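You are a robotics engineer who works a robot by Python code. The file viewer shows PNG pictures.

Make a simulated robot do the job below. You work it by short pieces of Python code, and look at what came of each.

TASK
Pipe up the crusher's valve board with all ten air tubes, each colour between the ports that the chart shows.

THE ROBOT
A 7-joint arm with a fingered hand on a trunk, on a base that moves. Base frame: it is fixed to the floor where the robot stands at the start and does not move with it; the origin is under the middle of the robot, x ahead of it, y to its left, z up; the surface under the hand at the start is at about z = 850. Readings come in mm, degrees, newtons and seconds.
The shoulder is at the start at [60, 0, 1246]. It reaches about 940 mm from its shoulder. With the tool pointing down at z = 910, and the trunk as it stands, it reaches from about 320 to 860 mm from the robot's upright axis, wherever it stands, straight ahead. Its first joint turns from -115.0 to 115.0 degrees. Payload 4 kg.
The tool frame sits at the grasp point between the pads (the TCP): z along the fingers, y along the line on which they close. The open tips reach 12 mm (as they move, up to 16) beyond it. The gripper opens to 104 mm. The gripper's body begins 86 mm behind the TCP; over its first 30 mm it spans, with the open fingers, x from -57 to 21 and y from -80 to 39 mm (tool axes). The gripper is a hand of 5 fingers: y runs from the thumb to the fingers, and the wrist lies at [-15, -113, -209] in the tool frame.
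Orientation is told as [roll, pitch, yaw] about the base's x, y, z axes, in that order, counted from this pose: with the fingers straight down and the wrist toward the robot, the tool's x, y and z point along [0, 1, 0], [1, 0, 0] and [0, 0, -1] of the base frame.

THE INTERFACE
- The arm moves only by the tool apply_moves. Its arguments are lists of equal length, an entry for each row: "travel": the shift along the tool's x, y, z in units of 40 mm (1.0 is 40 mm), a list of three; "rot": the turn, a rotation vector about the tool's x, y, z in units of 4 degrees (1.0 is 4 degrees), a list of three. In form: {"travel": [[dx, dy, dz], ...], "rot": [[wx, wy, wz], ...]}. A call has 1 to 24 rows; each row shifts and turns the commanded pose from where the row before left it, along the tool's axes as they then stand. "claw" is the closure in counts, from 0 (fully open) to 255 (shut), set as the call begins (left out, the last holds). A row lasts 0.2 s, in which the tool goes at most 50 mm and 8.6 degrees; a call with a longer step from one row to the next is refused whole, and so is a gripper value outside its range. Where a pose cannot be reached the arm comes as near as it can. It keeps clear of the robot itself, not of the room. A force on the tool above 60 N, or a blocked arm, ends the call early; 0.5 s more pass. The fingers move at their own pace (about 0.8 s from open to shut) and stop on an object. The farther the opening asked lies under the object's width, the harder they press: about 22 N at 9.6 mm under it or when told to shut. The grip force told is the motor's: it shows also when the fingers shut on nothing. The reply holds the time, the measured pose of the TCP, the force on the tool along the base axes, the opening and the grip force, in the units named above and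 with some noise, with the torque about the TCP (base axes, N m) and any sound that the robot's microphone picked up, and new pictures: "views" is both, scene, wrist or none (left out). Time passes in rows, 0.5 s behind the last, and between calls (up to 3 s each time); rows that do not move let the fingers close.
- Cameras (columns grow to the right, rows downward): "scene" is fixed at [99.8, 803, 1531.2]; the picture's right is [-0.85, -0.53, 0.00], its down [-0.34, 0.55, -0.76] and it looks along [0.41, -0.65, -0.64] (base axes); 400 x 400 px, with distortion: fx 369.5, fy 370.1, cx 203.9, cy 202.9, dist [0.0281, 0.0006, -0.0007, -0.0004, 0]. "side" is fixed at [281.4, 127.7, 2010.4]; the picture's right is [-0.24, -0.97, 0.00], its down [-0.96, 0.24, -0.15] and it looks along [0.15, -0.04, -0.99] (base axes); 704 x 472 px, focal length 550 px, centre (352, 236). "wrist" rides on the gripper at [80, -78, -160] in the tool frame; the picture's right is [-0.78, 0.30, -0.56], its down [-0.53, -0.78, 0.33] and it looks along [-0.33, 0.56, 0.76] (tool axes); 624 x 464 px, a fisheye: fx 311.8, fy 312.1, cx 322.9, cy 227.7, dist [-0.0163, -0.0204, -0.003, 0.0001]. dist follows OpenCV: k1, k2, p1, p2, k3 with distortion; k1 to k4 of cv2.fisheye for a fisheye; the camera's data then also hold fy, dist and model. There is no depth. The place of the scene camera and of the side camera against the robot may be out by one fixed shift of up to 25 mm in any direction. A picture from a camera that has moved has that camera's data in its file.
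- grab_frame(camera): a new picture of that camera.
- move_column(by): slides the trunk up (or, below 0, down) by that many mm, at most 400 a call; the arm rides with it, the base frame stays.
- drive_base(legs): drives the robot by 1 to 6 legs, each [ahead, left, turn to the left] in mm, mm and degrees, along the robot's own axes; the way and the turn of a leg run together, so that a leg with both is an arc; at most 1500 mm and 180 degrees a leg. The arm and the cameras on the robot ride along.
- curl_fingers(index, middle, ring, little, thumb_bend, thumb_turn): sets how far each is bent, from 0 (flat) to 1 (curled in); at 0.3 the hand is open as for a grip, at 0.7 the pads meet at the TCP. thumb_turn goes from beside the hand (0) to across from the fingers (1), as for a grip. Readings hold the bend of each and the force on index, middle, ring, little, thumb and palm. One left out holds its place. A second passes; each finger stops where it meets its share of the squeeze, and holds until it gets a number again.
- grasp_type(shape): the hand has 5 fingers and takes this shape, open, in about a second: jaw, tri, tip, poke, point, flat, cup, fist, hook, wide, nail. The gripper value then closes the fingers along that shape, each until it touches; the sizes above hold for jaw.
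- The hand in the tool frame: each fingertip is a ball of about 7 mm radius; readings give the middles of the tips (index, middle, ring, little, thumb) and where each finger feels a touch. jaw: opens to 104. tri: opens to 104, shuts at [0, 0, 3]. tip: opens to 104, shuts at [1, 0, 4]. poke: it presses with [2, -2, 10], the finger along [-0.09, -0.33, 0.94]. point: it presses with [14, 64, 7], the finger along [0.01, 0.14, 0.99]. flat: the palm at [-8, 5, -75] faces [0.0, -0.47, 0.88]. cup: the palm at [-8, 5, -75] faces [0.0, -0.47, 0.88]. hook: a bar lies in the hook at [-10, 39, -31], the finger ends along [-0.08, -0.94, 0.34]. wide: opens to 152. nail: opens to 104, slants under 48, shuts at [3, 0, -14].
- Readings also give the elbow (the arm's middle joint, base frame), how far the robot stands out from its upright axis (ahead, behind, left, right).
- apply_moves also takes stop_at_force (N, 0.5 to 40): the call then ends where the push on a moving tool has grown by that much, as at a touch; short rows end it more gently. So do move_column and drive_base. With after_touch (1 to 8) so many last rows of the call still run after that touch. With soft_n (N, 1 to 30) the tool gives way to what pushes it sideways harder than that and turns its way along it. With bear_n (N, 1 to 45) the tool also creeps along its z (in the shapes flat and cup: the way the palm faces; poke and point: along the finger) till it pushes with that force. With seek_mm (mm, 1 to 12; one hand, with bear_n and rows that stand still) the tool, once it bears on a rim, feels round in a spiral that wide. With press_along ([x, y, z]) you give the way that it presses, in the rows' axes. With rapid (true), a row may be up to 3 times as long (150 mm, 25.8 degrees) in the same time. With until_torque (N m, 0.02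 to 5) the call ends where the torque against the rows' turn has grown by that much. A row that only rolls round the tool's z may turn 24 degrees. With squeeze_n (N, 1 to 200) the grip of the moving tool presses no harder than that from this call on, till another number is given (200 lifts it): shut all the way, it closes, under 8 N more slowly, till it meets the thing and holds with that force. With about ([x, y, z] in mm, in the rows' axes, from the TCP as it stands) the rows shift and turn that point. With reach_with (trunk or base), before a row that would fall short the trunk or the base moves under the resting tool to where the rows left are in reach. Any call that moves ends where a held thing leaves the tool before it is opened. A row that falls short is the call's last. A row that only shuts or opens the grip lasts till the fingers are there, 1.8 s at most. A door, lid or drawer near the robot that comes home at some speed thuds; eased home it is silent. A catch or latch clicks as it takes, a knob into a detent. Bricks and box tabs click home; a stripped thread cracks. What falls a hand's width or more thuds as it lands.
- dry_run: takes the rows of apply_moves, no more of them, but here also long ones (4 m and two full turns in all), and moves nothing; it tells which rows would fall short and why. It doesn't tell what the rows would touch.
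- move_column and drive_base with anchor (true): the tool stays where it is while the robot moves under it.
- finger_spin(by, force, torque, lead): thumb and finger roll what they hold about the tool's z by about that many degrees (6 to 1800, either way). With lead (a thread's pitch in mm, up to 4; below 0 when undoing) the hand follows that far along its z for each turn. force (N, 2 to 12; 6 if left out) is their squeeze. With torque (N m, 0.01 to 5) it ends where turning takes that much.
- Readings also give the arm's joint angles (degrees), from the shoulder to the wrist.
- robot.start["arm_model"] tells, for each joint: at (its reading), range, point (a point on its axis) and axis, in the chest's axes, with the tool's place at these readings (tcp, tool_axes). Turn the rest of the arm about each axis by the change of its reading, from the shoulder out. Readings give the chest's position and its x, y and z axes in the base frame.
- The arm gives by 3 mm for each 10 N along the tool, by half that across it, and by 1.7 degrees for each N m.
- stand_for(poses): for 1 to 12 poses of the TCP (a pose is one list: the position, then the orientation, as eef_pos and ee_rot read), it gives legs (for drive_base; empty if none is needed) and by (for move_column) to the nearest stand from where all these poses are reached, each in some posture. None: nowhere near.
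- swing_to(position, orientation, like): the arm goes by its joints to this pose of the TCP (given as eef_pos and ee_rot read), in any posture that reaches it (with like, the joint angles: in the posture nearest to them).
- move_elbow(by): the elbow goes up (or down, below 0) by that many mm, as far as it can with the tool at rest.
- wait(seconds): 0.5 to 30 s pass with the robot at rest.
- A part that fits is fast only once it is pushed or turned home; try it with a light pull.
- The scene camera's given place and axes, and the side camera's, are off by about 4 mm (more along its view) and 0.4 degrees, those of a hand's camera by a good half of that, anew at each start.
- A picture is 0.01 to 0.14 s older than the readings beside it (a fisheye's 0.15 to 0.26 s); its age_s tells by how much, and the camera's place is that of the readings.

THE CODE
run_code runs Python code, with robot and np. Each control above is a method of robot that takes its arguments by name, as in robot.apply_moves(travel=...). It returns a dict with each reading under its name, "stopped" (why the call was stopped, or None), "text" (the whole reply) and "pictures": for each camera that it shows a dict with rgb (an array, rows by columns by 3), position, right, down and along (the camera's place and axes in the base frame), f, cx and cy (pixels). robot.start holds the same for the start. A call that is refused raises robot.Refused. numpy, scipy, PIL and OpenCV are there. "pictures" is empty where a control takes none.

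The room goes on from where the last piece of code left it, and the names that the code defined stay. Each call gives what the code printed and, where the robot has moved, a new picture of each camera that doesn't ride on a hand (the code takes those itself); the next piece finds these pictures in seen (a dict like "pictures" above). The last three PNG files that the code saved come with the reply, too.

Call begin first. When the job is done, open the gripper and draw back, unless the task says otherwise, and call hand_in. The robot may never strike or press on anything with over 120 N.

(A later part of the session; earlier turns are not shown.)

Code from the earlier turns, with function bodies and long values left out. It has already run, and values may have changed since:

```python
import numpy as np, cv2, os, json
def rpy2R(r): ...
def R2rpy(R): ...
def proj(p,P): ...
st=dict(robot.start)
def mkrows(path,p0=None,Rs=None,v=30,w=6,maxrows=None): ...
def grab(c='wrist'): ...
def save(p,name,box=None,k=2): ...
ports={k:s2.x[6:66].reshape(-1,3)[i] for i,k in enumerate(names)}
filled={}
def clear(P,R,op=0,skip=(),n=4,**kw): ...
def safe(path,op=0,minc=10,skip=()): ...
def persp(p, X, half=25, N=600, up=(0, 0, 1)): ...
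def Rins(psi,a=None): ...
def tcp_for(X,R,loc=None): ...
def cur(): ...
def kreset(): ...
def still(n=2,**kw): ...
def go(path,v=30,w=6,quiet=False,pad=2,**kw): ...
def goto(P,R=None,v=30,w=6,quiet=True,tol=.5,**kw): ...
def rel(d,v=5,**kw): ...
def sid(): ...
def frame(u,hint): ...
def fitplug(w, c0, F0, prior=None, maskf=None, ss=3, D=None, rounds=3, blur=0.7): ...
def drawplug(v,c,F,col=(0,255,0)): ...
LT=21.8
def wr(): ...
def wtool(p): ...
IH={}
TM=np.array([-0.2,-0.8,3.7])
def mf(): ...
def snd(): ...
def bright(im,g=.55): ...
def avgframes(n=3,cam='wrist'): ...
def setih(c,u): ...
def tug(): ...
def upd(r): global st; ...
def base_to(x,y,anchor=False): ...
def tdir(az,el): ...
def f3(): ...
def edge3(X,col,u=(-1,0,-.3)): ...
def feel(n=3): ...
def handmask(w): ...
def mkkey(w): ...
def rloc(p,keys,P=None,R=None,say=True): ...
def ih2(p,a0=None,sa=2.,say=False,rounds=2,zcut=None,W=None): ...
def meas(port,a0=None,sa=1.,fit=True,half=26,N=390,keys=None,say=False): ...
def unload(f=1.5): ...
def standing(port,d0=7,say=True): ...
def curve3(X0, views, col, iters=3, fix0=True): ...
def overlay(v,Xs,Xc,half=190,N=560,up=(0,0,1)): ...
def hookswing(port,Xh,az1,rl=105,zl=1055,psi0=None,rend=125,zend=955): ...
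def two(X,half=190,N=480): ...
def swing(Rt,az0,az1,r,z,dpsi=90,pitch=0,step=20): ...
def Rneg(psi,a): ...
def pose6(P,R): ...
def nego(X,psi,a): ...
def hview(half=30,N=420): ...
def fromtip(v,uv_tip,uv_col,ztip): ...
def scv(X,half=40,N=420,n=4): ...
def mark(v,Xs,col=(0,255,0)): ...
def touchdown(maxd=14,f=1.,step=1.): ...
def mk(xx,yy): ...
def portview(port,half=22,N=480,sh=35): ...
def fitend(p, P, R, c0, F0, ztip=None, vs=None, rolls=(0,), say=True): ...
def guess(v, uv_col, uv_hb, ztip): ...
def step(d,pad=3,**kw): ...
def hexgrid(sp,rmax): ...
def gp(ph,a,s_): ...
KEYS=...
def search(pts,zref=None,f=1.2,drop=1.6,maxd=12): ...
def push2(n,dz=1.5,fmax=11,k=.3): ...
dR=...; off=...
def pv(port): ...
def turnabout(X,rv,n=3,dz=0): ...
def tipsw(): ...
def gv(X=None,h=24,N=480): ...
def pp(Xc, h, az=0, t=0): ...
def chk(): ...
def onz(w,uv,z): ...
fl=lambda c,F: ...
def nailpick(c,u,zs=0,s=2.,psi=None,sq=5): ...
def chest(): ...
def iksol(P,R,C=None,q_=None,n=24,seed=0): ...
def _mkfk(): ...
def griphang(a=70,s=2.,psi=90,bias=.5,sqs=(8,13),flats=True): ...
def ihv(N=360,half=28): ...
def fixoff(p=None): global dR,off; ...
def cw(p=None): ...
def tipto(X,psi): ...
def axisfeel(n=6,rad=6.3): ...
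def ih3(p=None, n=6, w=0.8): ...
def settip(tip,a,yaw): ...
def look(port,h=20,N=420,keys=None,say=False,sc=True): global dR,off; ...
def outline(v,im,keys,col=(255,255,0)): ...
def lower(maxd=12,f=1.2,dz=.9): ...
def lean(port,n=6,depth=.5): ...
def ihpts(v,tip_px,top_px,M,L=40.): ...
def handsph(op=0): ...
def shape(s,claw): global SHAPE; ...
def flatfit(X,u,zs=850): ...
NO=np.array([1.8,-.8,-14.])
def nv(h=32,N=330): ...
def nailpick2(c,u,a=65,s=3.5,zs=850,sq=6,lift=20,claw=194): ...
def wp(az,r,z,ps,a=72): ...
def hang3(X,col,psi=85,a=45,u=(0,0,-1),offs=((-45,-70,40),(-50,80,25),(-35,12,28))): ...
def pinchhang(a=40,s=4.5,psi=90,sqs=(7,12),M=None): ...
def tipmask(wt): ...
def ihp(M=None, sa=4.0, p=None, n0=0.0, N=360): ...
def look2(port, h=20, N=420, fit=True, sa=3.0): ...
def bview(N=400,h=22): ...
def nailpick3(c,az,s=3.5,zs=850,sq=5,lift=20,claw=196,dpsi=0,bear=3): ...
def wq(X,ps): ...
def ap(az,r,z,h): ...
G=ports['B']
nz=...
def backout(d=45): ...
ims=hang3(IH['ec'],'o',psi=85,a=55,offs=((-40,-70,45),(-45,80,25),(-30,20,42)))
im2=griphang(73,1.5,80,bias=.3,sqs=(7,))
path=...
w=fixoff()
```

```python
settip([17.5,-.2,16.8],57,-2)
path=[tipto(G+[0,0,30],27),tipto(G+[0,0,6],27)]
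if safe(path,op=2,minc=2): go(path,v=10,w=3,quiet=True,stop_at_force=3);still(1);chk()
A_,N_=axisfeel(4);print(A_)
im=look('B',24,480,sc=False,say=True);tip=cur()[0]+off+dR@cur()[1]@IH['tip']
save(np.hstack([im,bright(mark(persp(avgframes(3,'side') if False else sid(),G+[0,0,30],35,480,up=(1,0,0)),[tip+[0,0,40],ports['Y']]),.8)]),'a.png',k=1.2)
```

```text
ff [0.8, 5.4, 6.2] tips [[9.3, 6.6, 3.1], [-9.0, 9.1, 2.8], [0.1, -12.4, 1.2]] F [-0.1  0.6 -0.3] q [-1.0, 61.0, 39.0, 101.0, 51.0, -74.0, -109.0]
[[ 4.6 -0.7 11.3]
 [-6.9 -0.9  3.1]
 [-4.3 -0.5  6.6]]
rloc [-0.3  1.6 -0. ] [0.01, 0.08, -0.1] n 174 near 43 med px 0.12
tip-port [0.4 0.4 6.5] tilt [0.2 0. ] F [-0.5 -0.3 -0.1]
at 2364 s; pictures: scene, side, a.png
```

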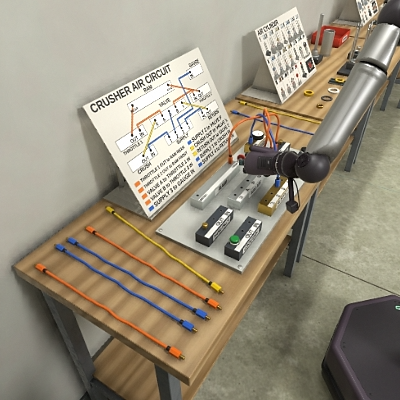

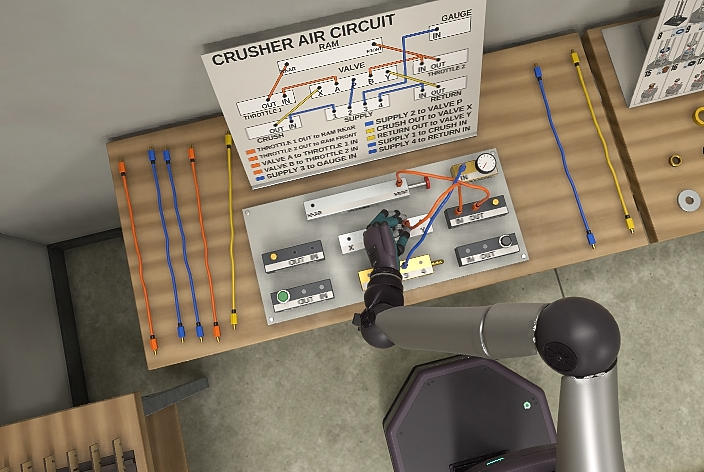

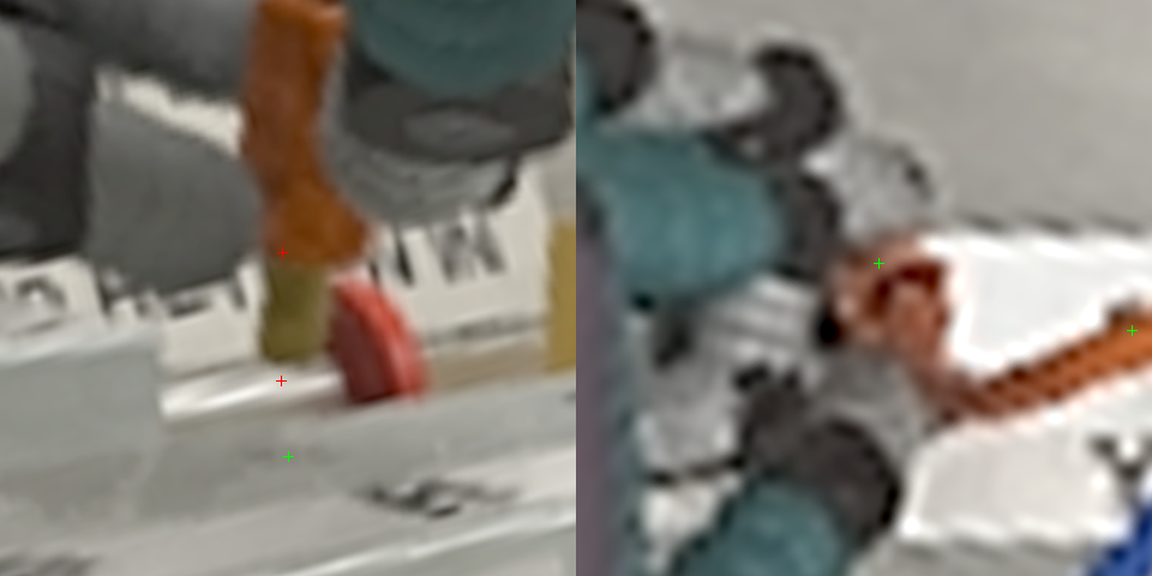

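```python
settip([13,1.2,22.8],43,3)
path=[tipto(G+[0,0,6],22)]
if safe(path,op=2,minc=2): go(path,v=5,w=4,quiet=True,stop_at_force=3);still(1);chk()
def lk(port,h=24,N=576):
    X=ports[port];p=avgframes(2);w=fixoff(p);v=persp(w,X+[0,0,h*.62],h,N);IH['v']=dict(v);IH['w']=w;P,R=cur()[0]+off,dR@cur()[1];tip=P+R@IH['tip'];u=R@IH['u']
    d=X-w['position'];print('tip-port',tip-X,'view az %.0f el %.0f'%(np.degrees(np.arctan2(d[1],d[0])),np.degrees(np.arcsin(-d[2]/np.linalg.norm(d)))),'F',mf())
    v['rgb']=mark(v,[X]);return bright(mark(v,[tip,tip-u*10.8,tip-u*32.8,tip-u*40],(255,0,0)),.7)
save(lk('B'),'a.png',k=1)
```

```text
ff [0.5, 5.5, 6.3] tips [[9.3, 6.6, 3.1], [-9.0, 9.1, 2.8], [0.4, -10.9, 1.1]] F [-0.6  0.2 -0.2] q [5.0, 58.0, 46.0, 98.0, 65.0, -64.0, -116.0]
locate [-0.2  1.1  0.1] [-0.08, 0.07, -0.06] {'REAR': 0.2, 'X': 0.1, 'A': 0.3, 'P': 0.2, 'B': 0.2, 'Y': 0.2, 'S1': 0.1, 'S2': 0.1, 'S4': 0.2, 'RIN': 0.2, 'ROUT': 0.2}
tip-port [ 0.5 -0.2  5.8] view az -45 el 27 F [-0.6  0.2 -0.2]
at 2366 s; pictures: scene, side, a.png
```

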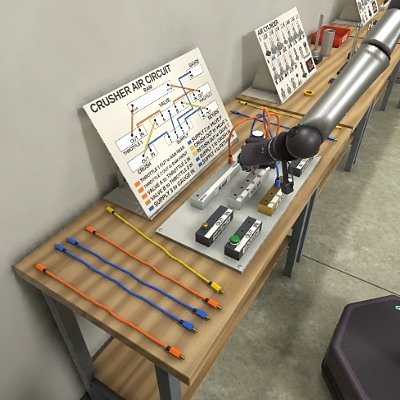

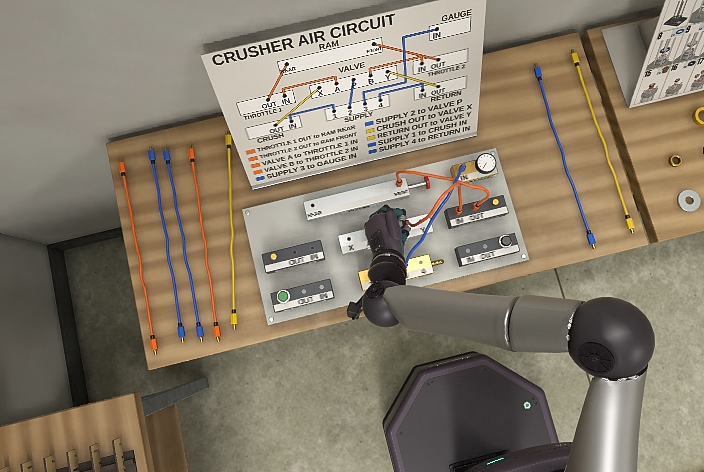

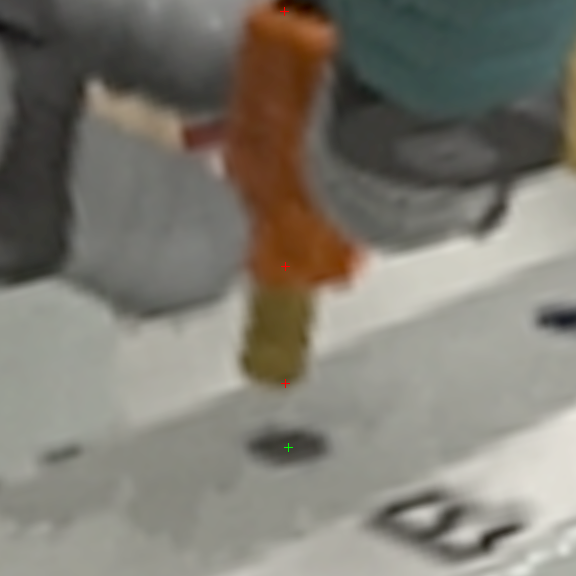

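```python
def vstep(al=0,rt=0,dz=0,port=None,pad=3):
    d=G-IH['w']['position'];d[2]=0;d/=np.linalg.norm(d);return step(d*al+np.array([d[1],-d[0],0])*rt+[0,0,dz],pad=pad)
vstep(0,1.1,-4.8,pad=1);im0=lk('B',20,480);lower(7,1.2,.9);chk();save(np.hstack([im0,lk('B',20,480)]),'a.png',k=1.2)
```

```text
locate [0.1 1.1 2.5] [-0.09, 0.1, -0.03] {'REAR': 0.2, 'X': 0.1, 'A': 0.3, 'P': 0.2, 'Y': 0.2, 'S1': 0.2, 'S2': 0.2, 'S4': 0.2, 'RIN': 0.3, 'ROUT': 0.2}
tip-port [ 0.1 -1.   3.5] view az -45 el 26 F [ 0.4 -0.5 -1.1]
lowered 1.8 [0.9, 1.7] [-0.4  0.6  0.6]
ff [1.4, 5.2, 6.6] tips [[9.3, 6.6, 3.1], [-9.0, 9.1, 2.8], [0.4, -10.9, 1.1]] F [-0.4  0.6  0.6] q [6.0, 59.0, 46.0, 98.0, 64.0, -65.0, -116.0]
locate [-1.1  0.7 -0.7] [-0.07, 0.04, -0.07] {'REAR': 0.2, 'X': 0.2, 'A': 0.2, 'P': 0.8, 'Y': 0.2, 'S1': 0.1, 'S2': 0.2, 'S4': 0.1, 'RIN': 0.5}
tip-port [-1.1 -1.3 -1.5] view az -44 el 25 F [-0.4  0.6  0.6]
at 2369 s; pictures: scene, side, a.png
```

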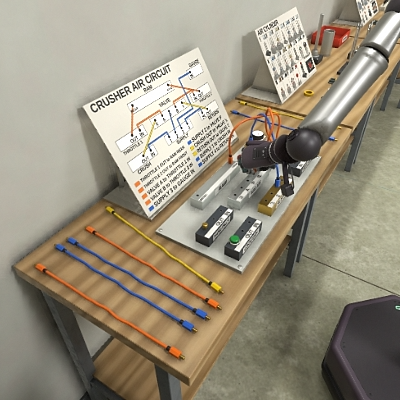

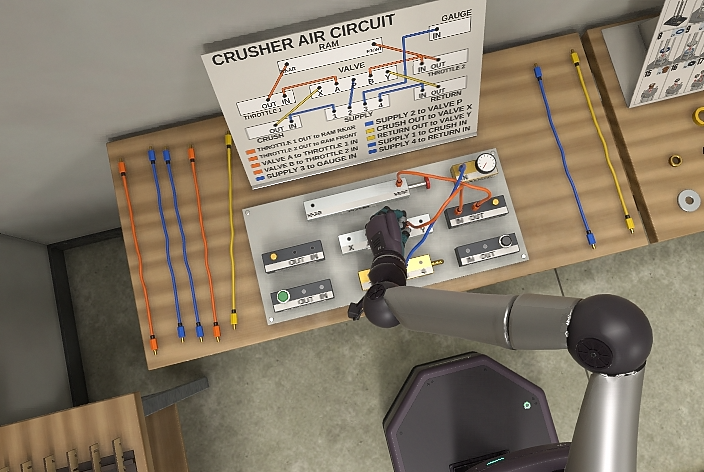

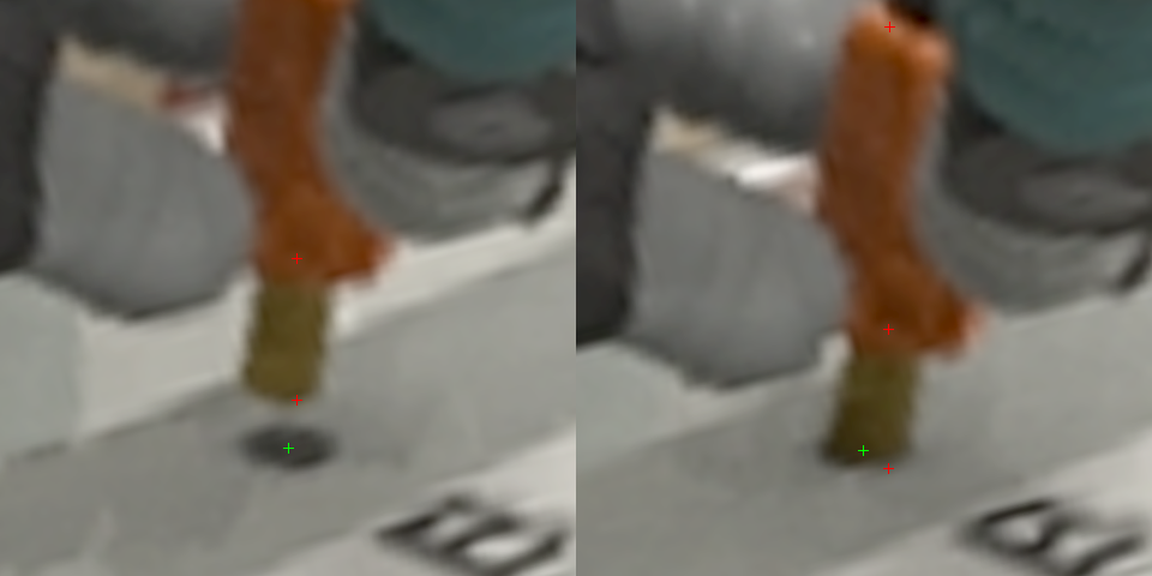

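```python
for i in range(4):
    vstep(0,-.35,-1.);print(mf(),[st['finger forces'][j] for j in (0,1,4)])
    if mf()[2]>4: break
chk();save(lk('B',20,480),'a.png',k=1.2)
```

```text
[-1.1  0.4  1.2] [1.1, 5.3, 6.7]
[-1.3  0.4  2.3] [0.8, 5.4, 6.9]
[-1.5  0.   2.9] [0.7, 5.5, 7.3]
[-2.   0.2  4.1] [0.8, 5.6, 7.6]
ff [0.8, 5.6, 7.6] tips [[9.3, 6.6, 3.1], [-9.0, 9.1, 2.8], [-0.8, -11.7, 2.3]] F [-2.   0.2  4.1] q [5.0, 60.0, 46.0, 98.0, 63.0, -65.0, -115.0]
locate [-0.5  0.4  0.9] [-0.11, -0.01, -0.05] {'REAR': 0.6, 'X': 0.2, 'A': 0.1, 'P': 0.4, 'Y': 0.2, 'S1': 0.1, 'S2': 0.1, 'S4': 0.1, 'RIN': 0.3}
tip-port [ 0.4 -0.7 -3.9] view az -45 el 24 F [-2.   0.2  4.1]
at 2372 s; pictures: scene, side, a.png
```

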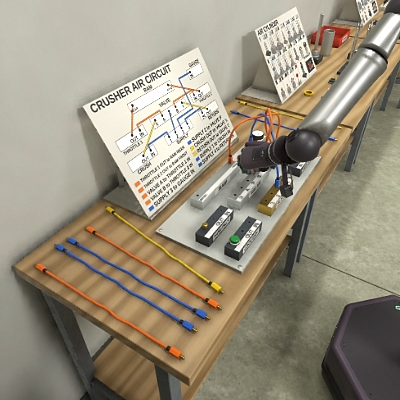

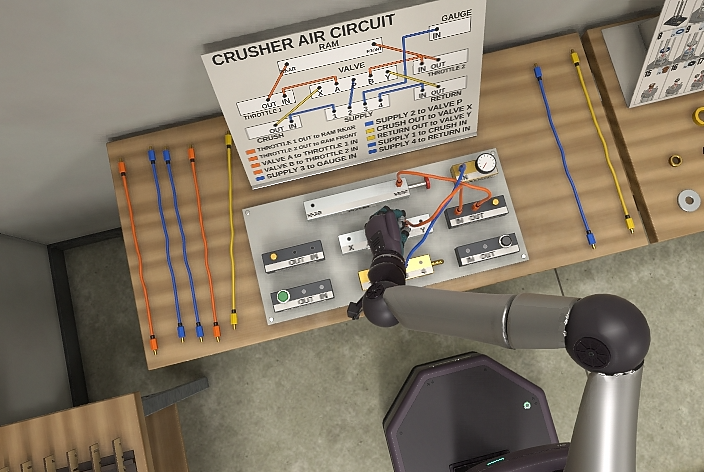

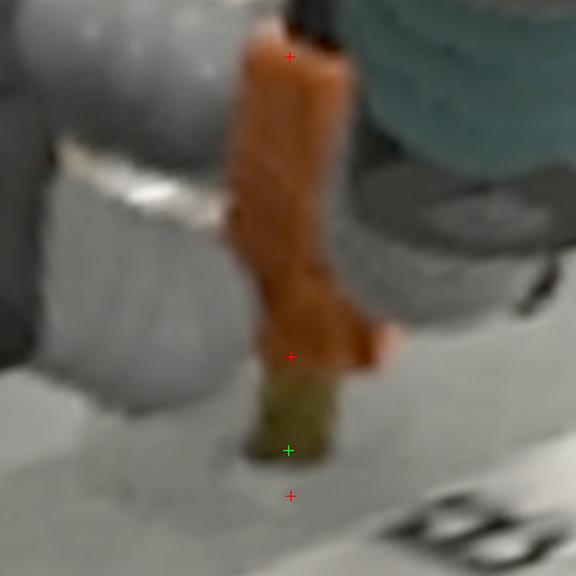

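```python
still(2,squeeze_n=11);push2(4,1.1,8,k=.2);chk();still(1);print((tipsw()+off-G).round(1).tolist());save(lk('B',20,480),'a.png',k=1.2)
```

```text
1.1 [-1.2  0.8  5.4] [1.6, 8.4, 10.7]  | 2.2 [-2.5  0.6  5.1] [1.2, 8.4, 11.4]  | 3.3 [-1.8  0.4  5.6] [1.6, 8.9, 11.4]  | 4.4 [-1.8  0.7  7. ] [1.6, 9.3, 11.6]  | 
ff [1.6, 9.3, 11.6] tips [[7.3, 6.6, 2.3], [-10.1, 9.1, 3.0], [-0.3, -11.4, 1.6]] F [-1.8  0.7  7. ] q [5.0, 60.0, 45.0, 98.0, 63.0, -65.0, -115.0]
[[1.5, 11.3, 11.2], [9.3, 0.3, 22.5], [-13.0, -0.0, 17.8]]
locate [-0.2  1.2  1.6] [-0.08, -0.04, -0.06] {'REAR': 0.5, 'X': 0.1, 'A': 0.2, 'P': 0.4, 'S1': 0.1, 'S2': 0.1, 'S4': 0.1, 'RIN': 0.3}
tip-port [-0.3  0.6 -6.6] view az -45 el 24 F [-1.4  1.1  7. ]
at 2377 s; pictures: scene, side, a.png
```

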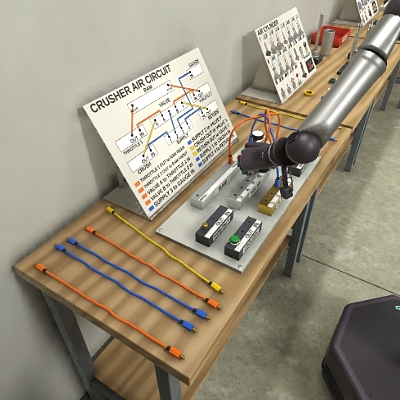

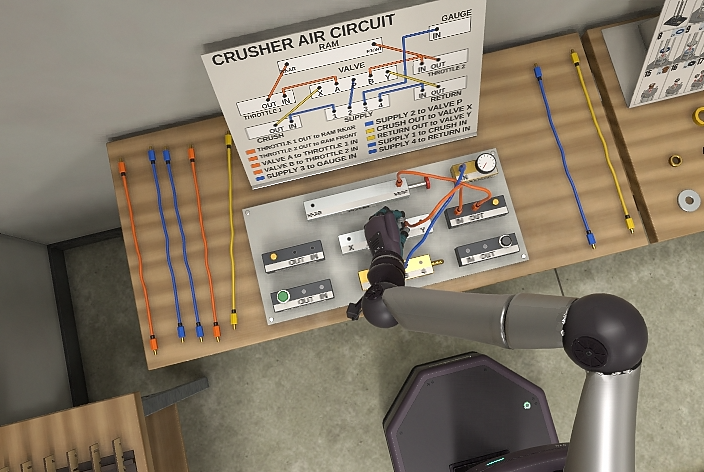

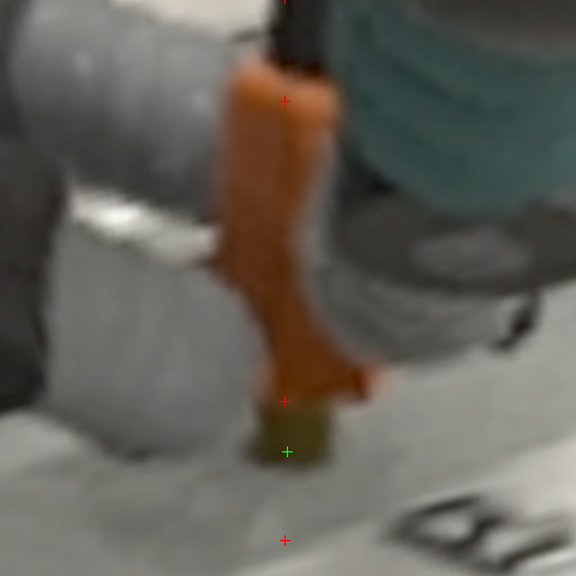

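```python
still(2,squeeze_n=14);push2(3,1.1,10.5,k=.15);chk();still(1);print((tipsw()+off-G).round(1).tolist());im0=lk('B',20,480)
unload(1.2);still(1);save(np.hstack([im0,lk('B',20,480)]),'a.png',k=1.2)
```

```text
1.1 [-1.8  1.   7.7] [2.1, 11.3, 13.8]  | 2.2 [-1.4  1.3  9.4] [2.2, 12.1, 13.9]  | 3.3 [-0.8  1.4 10.2] [2.2, 12.6, 13.9]  | 
ff [2.2, 12.6, 13.9] tips [[8.7, 4.2, 3.6], [-10.1, 9.1, 3.0], [-0.9, -10.7, 1.7]] F [-0.8  1.4 10.2] q [5.0, 60.0, 45.0, 98.0, 63.0, -65.0, -114.0]
[[-1.3, 11.9, 7.4], [8.9, 1.6, 20.4], [-12.5, 1.1, 16.1]]
locate [-0.4  1.5  2.8] [-0.14, -0.12, -0.04] {'REAR': 0.1, 'X': 0.1, 'A': 0.1, 'P': 0.1, 'S1': 0.0, 'S2': 0.1, 'S4': 0.2, 'RIN': 0.3}
tip-port [-1.2  1.3 -8.2] view az -45 el 23 F [-0.8  1.4  9.5]
unloaded [-0.1  2.6 -0.2]
locate [-0.7  0.1 -1.1] [0.01, 0.08, -0.02] {'REAR': 0.3, 'X': 0.2, 'A': 0.2, 'P': 0.2, 'S1': 0.1, 'S2': 0.2, 'S4': 0.1, 'RIN': 0.4}
tip-port [-2.1  0.5 -6.9] view az -44 el 23 F [ 0.   2.5 -1.2]
at 2384 s; pictures: scene, side, a.png
```

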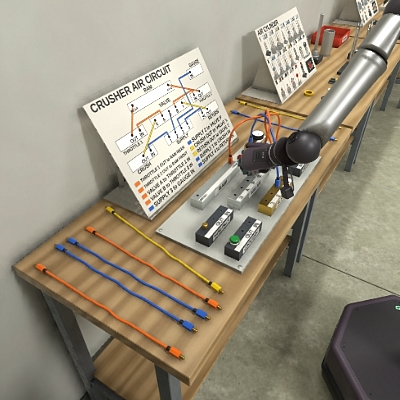

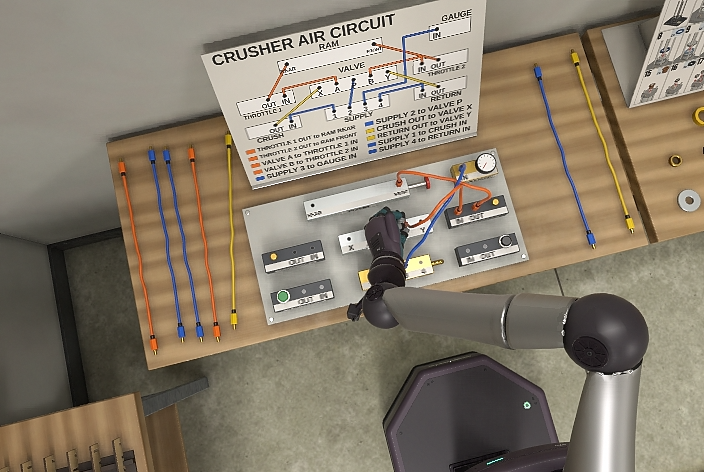

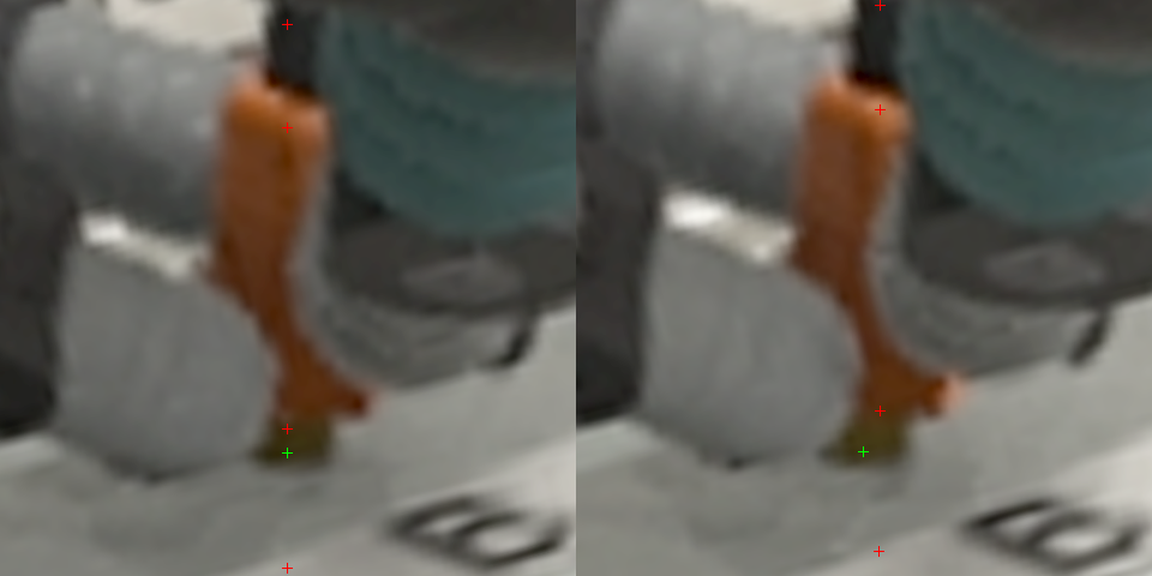

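```python
def cage(port,psi,a=42,z=25.,dxy=(0,0)):
    X=ports[port];Rn=dR.T@Rins(psi,a);Pn=tcp_for(X-off+[dxy[0],dxy[1],z],Rn,TM)
    if not safe([(Pn,Rn)],op=6,minc=0): return None
    tr,ro=mkrows([(Pn,Rn)],v=4,w=4)
    upd(robot.apply_moves(travel=[[0,0,0]]+tr+[[0,0,0]]*2,rot=[[0,0,0]]+ro+[[0,0,0]]*2,claw=212,squeeze_n=14));kreset();still(3);IH['held']=False
    return stand(port)
def stand(port,d0=6,N=480):
    X=ports[port];p=avgframes(2);w=fixoff(p);R=dR@cur()[1];tm=tipmask(wtool(p))
    def pr(c,F):
        u=F[:,2];m=c+u*(X[2]-c[2])/u[2];return np.r_[(m-X)[:2]/.2,u[:2]/.05]
    q=proj(w,X)[0];dn=proj(w,X-[0,0,5])[0]-q;dn/=np.linalg.norm(dn)
    c,F,e=fitplug(w,X+[0,0,LT-d0],frame([0,0,-1],R[:,1]),prior=pr,rounds=3,maskf=lambda xx,yy:(((xx-q[0])*dn[0]+(yy-q[1])*dn[1])>-1)|tm(xx,yy))
    dd=X[2]-(c+F[:,2]*LT)[2];g=cur()[0]+off+R@TM;m=c+F[:,2]*((g[2]-c[2])/F[2,2]);IH.update(sc=c,sF=F,gerr=m-g,w=w)
    print(port,'depth %.1f'%dd,'lean',np.degrees(-F[:2,2]),'e %.2f'%e,'grip z %.1f'%(g[2]-X[2]),'axis-grip',m-g)
    v=persp(w,X+[0,0,16],26,N);return bright(np.hstack([drawplug(v,c,F),v['rgb']]),.7)
im=cage('B',20,42,26)
if im is not None: save(im,'a.png',k=1.2)
```

```text
locate [-1.2  2.4 -0.6] [0.04, 0.06, 0.0] {'REAR': 0.4, 'X': 0.2, 'A': 0.3, 'P': 0.1, 'B': 0.1, 'Y': 0.1, 'S1': 0.2, 'S2': 0.1, 'S4': 0.2, 'RIN': 0.4}
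B depth 6.0 lean [-3.  -2.9] e 0.27 grip z 26.6 axis-grip [-1.4 -0.2  0. ]
at 2387 s; pictures: scene, side, a.png
```

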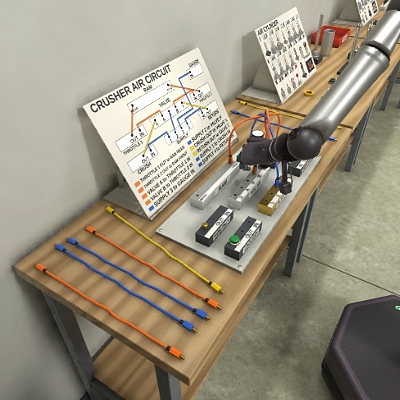

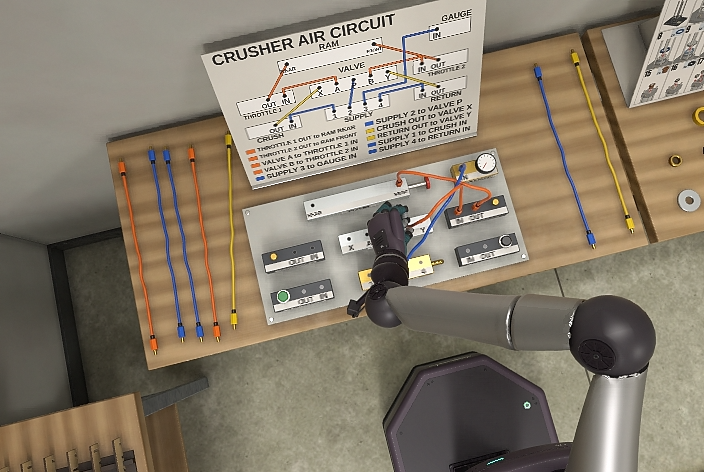

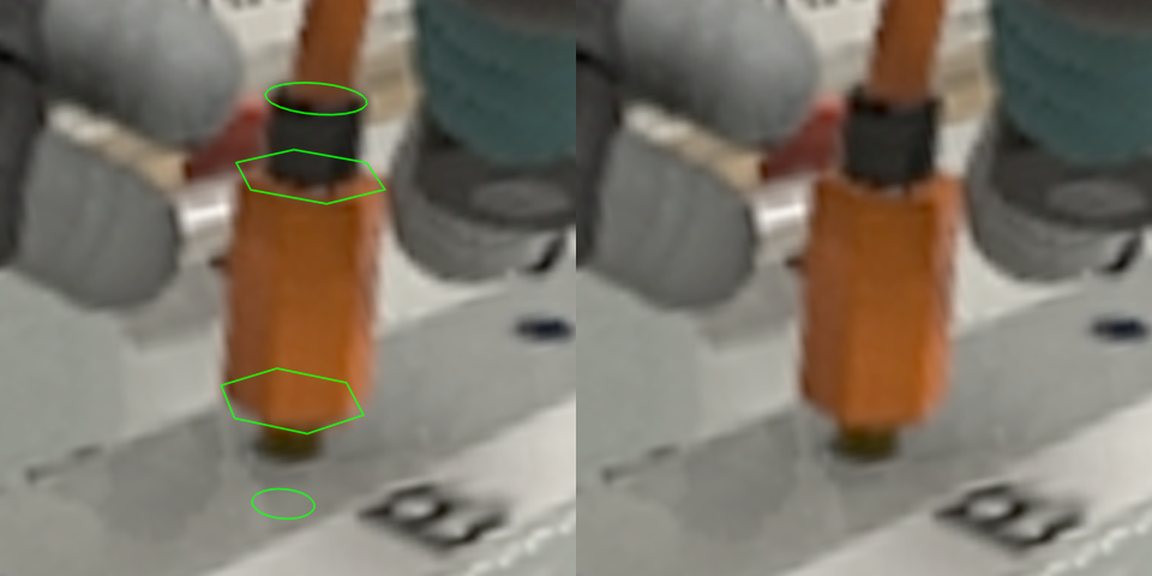

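```python
def finish(fmax=20,n=12):
    still(7,claw=255,squeeze_n=3);f3()
    if min(st['finger forces'][0],st['finger forces'][1])<.2 and max(st['finger forces'][0],st['finger forces'][1])<1: return False
    still(3,squeeze_n=10);still(2,squeeze_n=16);f3()
    return push2(n,1.4,fmax,k=.2)
step([-.3,.5,-1.8]);ok=finish();print(ok);f3();still(1);save(lk('B',24,480),'a.png',k=1.2)
```

```text
bend [0.69, 0.7, 0.65] ff [2.2, 1.8, 3.7] tips [[9.7, 7.6, 3.8], [-8.6, 6.5, 3.8], [-0.6, -14.7, 3.2]] ['touch: [[6.8, 3.0, 6.2], [-5.4, 3.1, 4.2], -, -, [-0.3, -8.5, 2.8]]'] F [-1.2, 0.6, 0.2]
bend [0.68, 0.71, 0.66] ff [10.1, 6.1, 15.0] tips [[8.8, 6.7, 4.4], [-9.1, 3.5, 2.1], [-0.3, -13.9, 2.5]] ['touch: [[8.6, 3.4, 5.0], [-6.2, 1.1, 4.3], -, -, [0.1, -9.7, 2.7]]'] F [0.4, 2.8, 2.6]
1.4 [1.1 1.8 3.9] [10.2, 7.1, 15.4]  | 2.8 [0.2 1.1 7.9] [9.3, 8.7, 16.7]  | 4.2 [-0.   1.3  9. ] [8.8, 9.8, 17.0]  | 5.6 [-0.   0.1 11.6] [8.3, 11.7, 17.6]  | >> ['heard: snap']
7.0 [1.2 0.6 9.5] [9.3, 10.5, 16.9] ['heard: snap'] | 
True
bend [0.69, 0.71, 0.66] ff [9.3, 10.5, 16.9] tips [[9.8, 7.5, 4.1], [-9.1, 3.5, 2.1], [-0.5, -13.7, 3.1]] ['touch: [[6.6, 3.4, 5.6], [-5.7, 1.3, 4.1], -, -, [-1.5, -8.5, 2.7]]'] F [0.7, -0.8, 9.8]
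locate [-0.4  1.9  2.1] [-0.03, -0.15, 0.03] {'REAR': 0.6, 'X': 0.1, 'A': 0.4, 'P': 0.4, 'B': 2.4, 'Y': 0.1, 'S1': 0.6, 'S2': 0.2, 'S4': 0.3, 'RIN': 0.2}
tip-port [ 3.3 -0.7 -2.5] view az -46 el 25 F [1.3 0.5 9. ]
at 2396 s; pictures: scene, side, a.png
```

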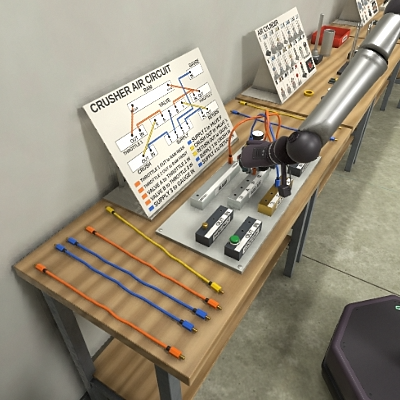

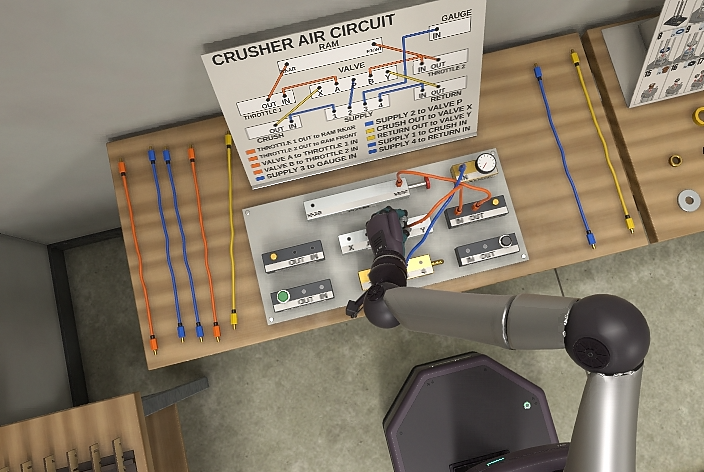

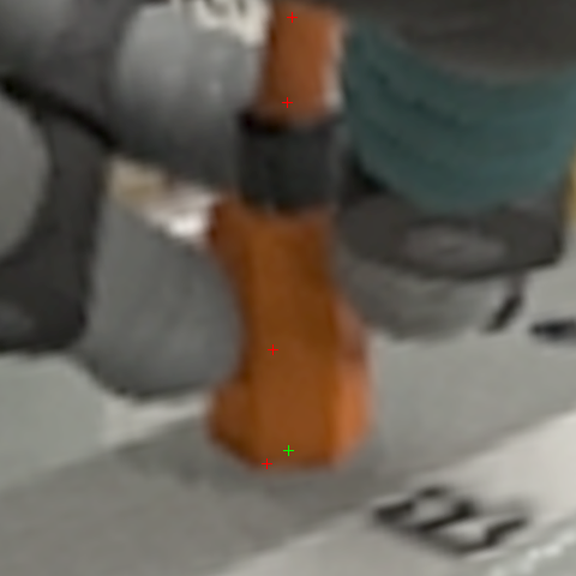

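```python
def leave(port,col,d1=(14,14),d2=(45,40),d3=(110,110)):
    tug();still(3,claw=222);still(3,claw=203);IH['held']=False
    p_,R_=cur();n=R_[:,2]*[1,1,0];n/=np.linalg.norm(n);path=[(p_-n*d[0]+[0,0,d[1]],R_) for d in (d1,d2,d3)]
    if safe(path,op=10,minc=0): go(path,v=9,quiet=True,stop_at_force=4)
    filled[port]=col;still(2)
leave('B','o');save(two([450,-80,930],190,600),'a.png',k=1);save(bright(grab()['rgb'],.7),'b.png',k=1.3)
```

```text
pull [2.8, 0.5, 0.4, -1.3, -4.6] []
at 2413 s; pictures: scene, side, a.png, b.png
```

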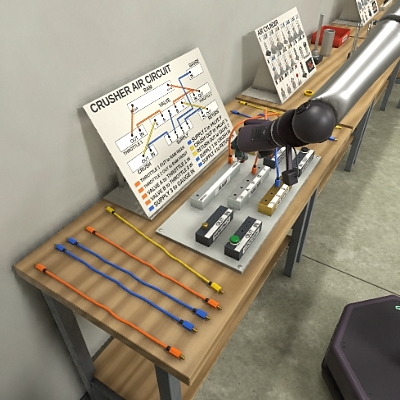

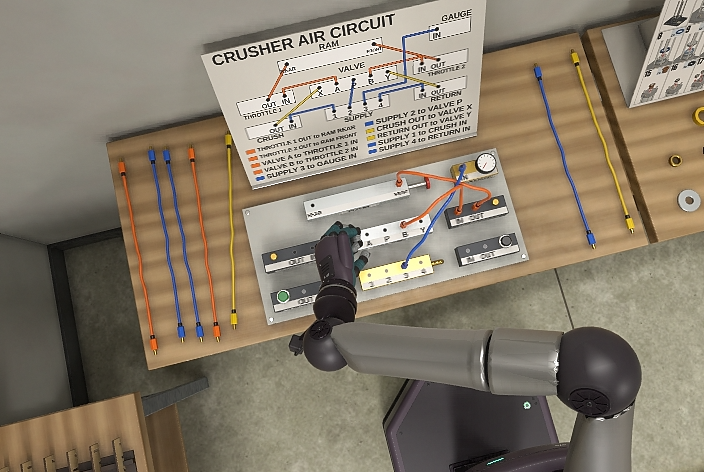

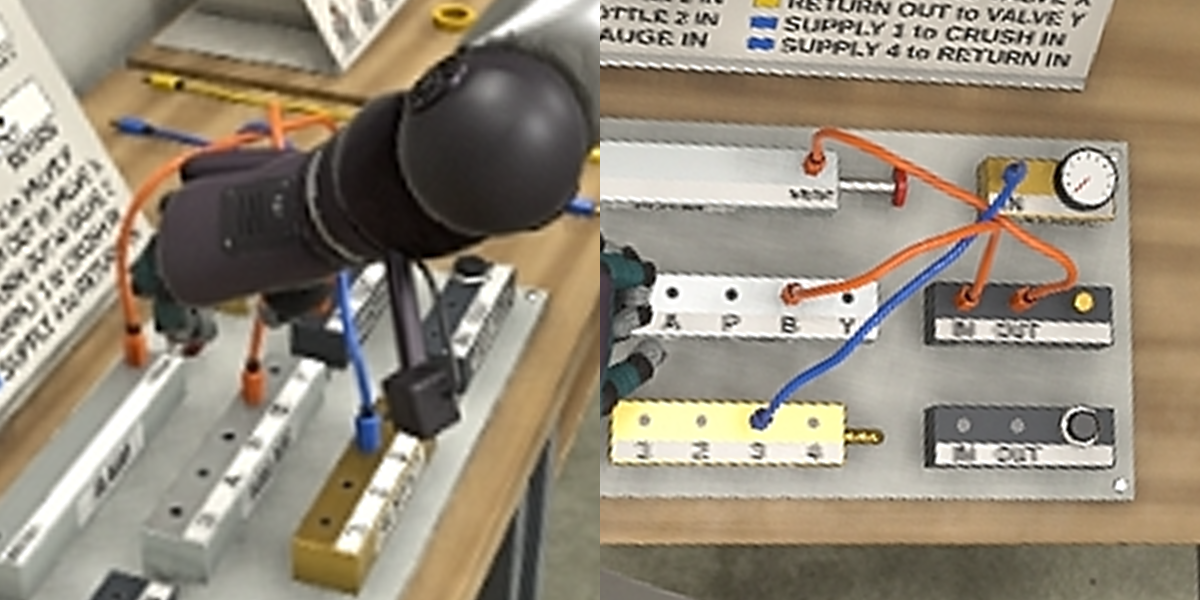

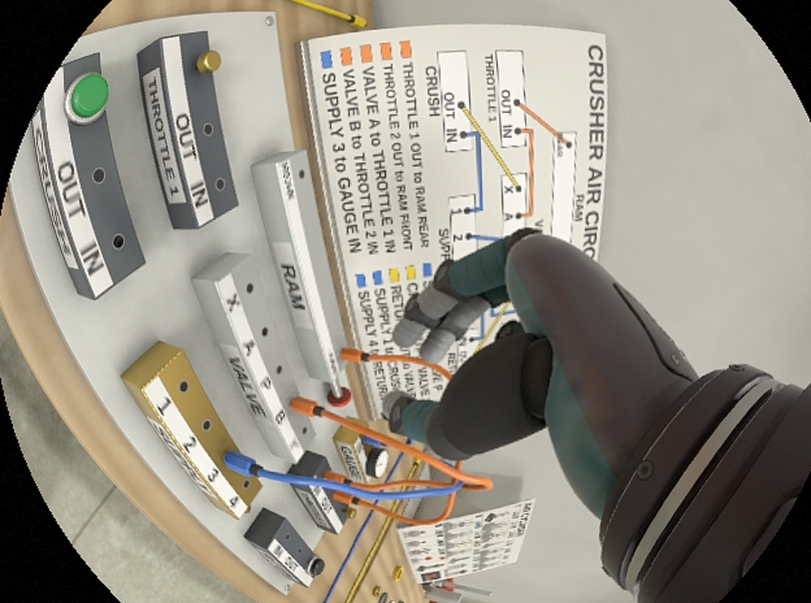

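```python
def arm_to(P,R,like=None,op=12):
    # joint swing to a roomy posture, in free air
    sols=iksol(P,R,n=14) if like is None else iksol(P,R,q_=np.array(like,float));sols=[s for s in sols if s[2][2]>1000 or s[2][0]<200]
    for s in sols[:3]:
        try: upd(robot.swing_to(position=np.array(P).tolist(),orientation=R2rpy(R).tolist(),like=s[1].tolist()));kreset();print('q',np.round(st['joint angles']).tolist());return True
        except robot.Refused as e: print('refused',e)
    return False
p_,R_=cur();path=[(p_+[-60,0,90],R_),(np.array([260,-60,1130.]),rpy2R([-30,0,50])),(np.array([250,-300,1090.]),rpy2R([-15,0,75]))]
if safe(path,op=12,minc=20):
    go(path,quiet=True);shape('nail',190);base_to(-90,-170,anchor=True);upd(robot.move_column(by=1230-chest()[0][2],anchor=True));kreset()
    R=rpy2R([0,0,90])
    if arm_to([300,-440,1020],R,like=[34,60,-25,81,-131,-75,10]):
        goto(tcp_for([372,-482,895],R,NO),R);still(1);c,F,im=flatfit([352,-486],tdir(180,0));save(im,'a.png',k=1)
```

```text
NOT OK (119.1, 'thumb', 'P_S3', [411.0, 90.0, 1042.0]) would fall short: row 3, 4 (row 3: joint 7 at its end (1 is at the shoulder); short by 85.0 mm and 11.0 degrees; another posture of the arm reaches the last pose; with reach_with the robot looks for a place from which the rows are in reach)
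fingertips at the last pose, as now bent (base frame): [[246.0, -281.0, 1083.0], [263.0, -285.0, 1088.0], [257.0, -310.0, 1149.0], [265.0, -313.0, 1158.0], [245.0, -319.0, 1086.0]]
at 2413 s; pictures: scene, side
```

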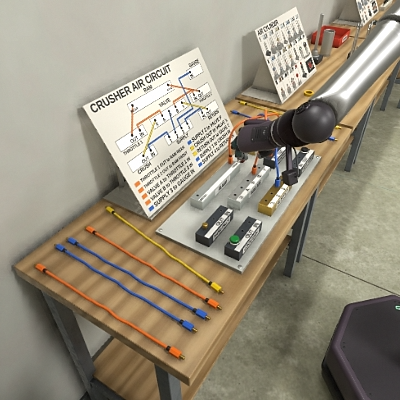

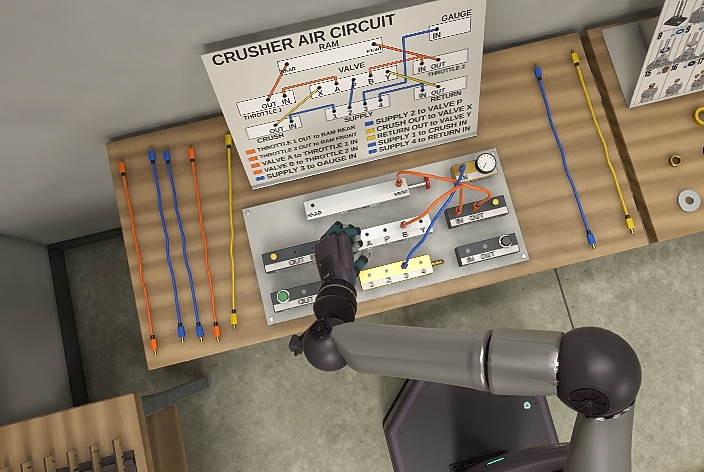

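```python
p_,R_=cur();path=[(p_+[-30,0,60],R_),(np.array([340,60,1190.]),R_)]
if safe(path,op=12,minc=20):
    go(path,quiet=True);shape('nail',190);upd(robot.move_column(by=1240-chest()[0][2]));kreset()
    R=rpy2R([-15,0,85])
    if arm_to([260,-330,1200],R,like=[34,45,-25,81,-131,-85,10]):
        base_to(-90,-170);R=rpy2R([0,0,90]);path=[(np.array([340,-460,1020.]),R),(tcp_for([372,-482,895],R,NO),R)]
        if safe(path,op=12):
            go(path,quiet=True);goto(*path[-1]);still(1);c,F,im=flatfit([352,-486],tdir(180,0));save(im,'a.png',k=1)
```

```text
q [12.0, 25.0, -41.0, 98.0, -131.0, -89.0, 24.0]
base [-89.4, -165.9, -0.1] [330.3, -356.7, 1199.7]
flat [ 349.9 -488.   855.9] az 180.0 e 0.24
at 2434 s; pictures: scene, side, a.png
```

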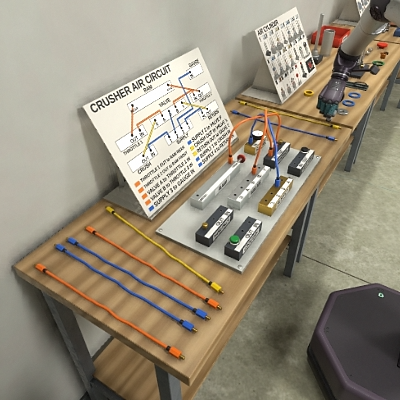

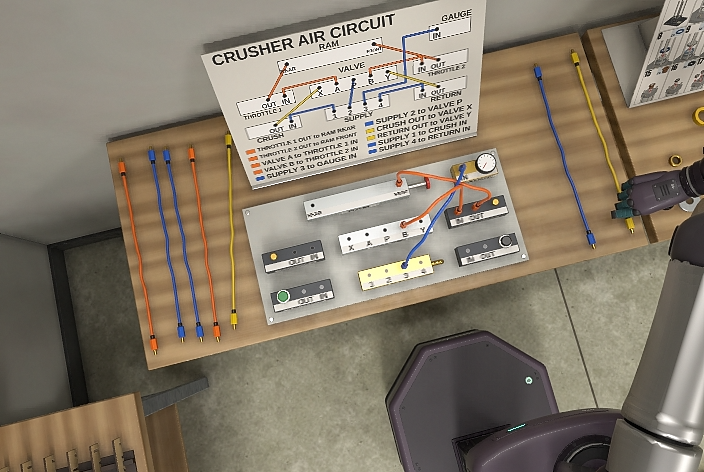

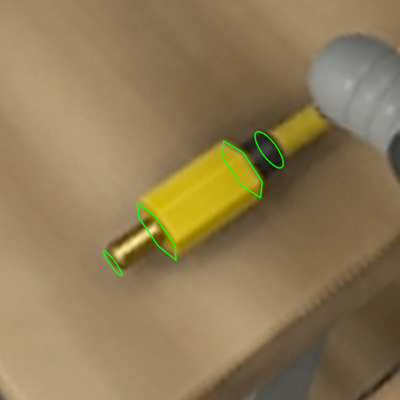

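```python
def tohang(y,x=264,z=859,ps=None):
    R=cur()[1] if ps is None else rpy2R([0,0,ps]);M=IH['c'].copy();p_=cur()[0]+cur()[1]@M
    path=[(tcp_for([x+22,y,max(868,min(p_[2],900))],R,M),R),(tcp_for([x,y,z],R,M),R)]
    if not safe(path,op=3,minc=1): return None
    go(path,v=7,w=3,quiet=True,stop_at_force=3);im=nv();chk();still(5,claw=170);IH['held']=False;rel([-4,0,45],v=10,quiet=True);still(3)
    return [im,bright(persp(wr(),[x+16,y,840],45,330)['rgb'],.8),bright(scv([x+16,y,840],60,330)['rgb'],.8)]
ims=nailpick3(c,180,s=2.,lift=12)
if IH['held']: im2=tohang(-472);save(np.hstack([ims[-1]]+im2),'a.png',k=1)
else: save(np.hstack(ims),'a.png',k=1)
```

```text
[(-1.0, 'thumb', 'table'), (0.0, 'index', 'table'), (16.0, 'mid', 'table'), (19.5, 'curl', 'table'), (25.0, 'thumb', 'stuff')]
tips z 7.8 [1.4, 0.1, 0.0, 0.0, 0.0, 0.0]
bend [0.74, 1.0, 0.5] ff [5.9, 0.0, 4.9] tips [[2.9, 11.1, -14.9], [-9.2, -2.3, -56.4], [3.2, -14.6, -15.4]] ['touch: [[3.7, 7.3, -12.5], -, -, -, [2.6, -8.0, -13.4]]'] F [0.1, 0.0, 2.9]
z 7.5
feel [[1.6, -4.4, 2.2], [-0.7, 4.6, 2.1]] [3.1 0.  3.2]
ff [4.4, 0.0, 3.9] tips [[3.6, 8.3, -13.8], [-9.2, -2.3, -56.4], [2.1, -13.2, -15.3]] F [-0.1 -0.2  0. ] q [33.0, 78.0, -32.0, 76.0, -125.0, -79.0, 4.0]
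at 2453 s; pictures: scene, side, a.png
```

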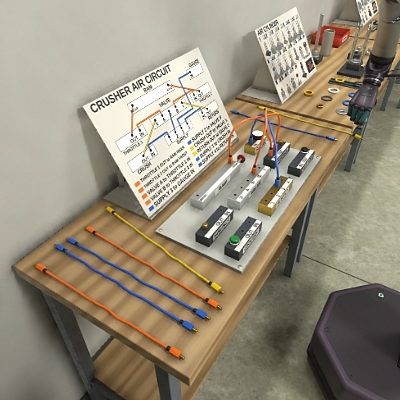

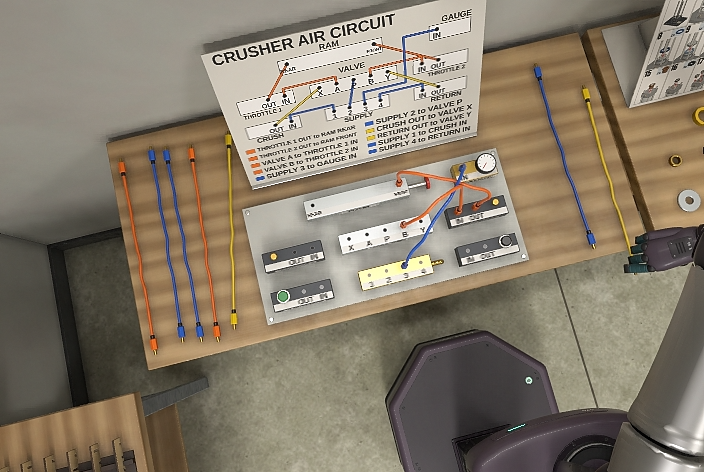

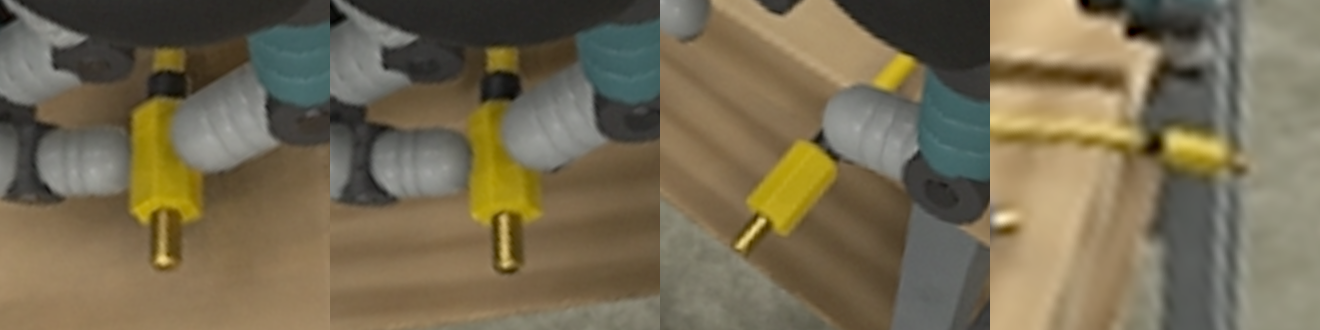

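```python
shape('tri',205);G=ports['Y']
for h in (174,180,186):
    for a in (74,78,82):
        R_=Rins(h-90,a);print(h,a,[c for c in clear(tcp_for(G+[0,0,17],R_,TM),R_,op=2,n=6) if c[2]!='valve'][:3])
ims=edge3([262,-472],'y',u=(-1,0,-.15))
if ims: save(np.hstack(ims),'a.png',k=1)
```

```text
174 74 [(-1.6, 'mid', 'P_B'), (-0.1, 'index', 'P_S3'), (1.7, 'mid', 'P_S3')]
174 78 [(-1.1, 'mid', 'P_B'), (-0.8, 'mid', 'P_S3'), (-0.2, 'index', 'P_S3')]
174 82 [(-1.1, 'mid', 'P_S3'), (-0.7, 'mid', 'P_B'), (-0.2, 'index', 'P_S3')]
180 74 [(1.0, 'mid', 'P_B'), (6.4, 'index', 'P_B'), (8.6, 'index', 'P_S3')]
180 78 [(1.6, 'mid', 'P_B'), (6.1, 'index', 'P_B'), (7.6, 'mid', 'P_S3')]
180 82 [(2.2, 'mid', 'P_B'), (5.8, 'index', 'P_B'), (5.8, 'index', 'supply')]
186 74 [(3.8, 'mid', 'P_B'), (8.8, 'index', 'P_B'), (12.5, 'cam', 'table')]
186 78 [(2.8, 'cam', 'table'), (4.4, 'mid', 'P_B'), (8.5, 'index', 'P_B')]
186 82 [(-3.0, 'cam', 'table'), (4.9, 'mid', 'P_B'), (5.7, 'index', 'supply')]
multi [ 268.7 -468.3  838.7] u [-98.1   2.1 -19.3] px [1.3 1.3] rolls [5. 5.] e [0.23, 0.38]
z 847.7 [[266.4, -468.5, 847.7], [263.1, -477.6, 847.7], [264.0, -471.8, 847.7]]
at 2462 s; pictures: scene, side, a.png
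```

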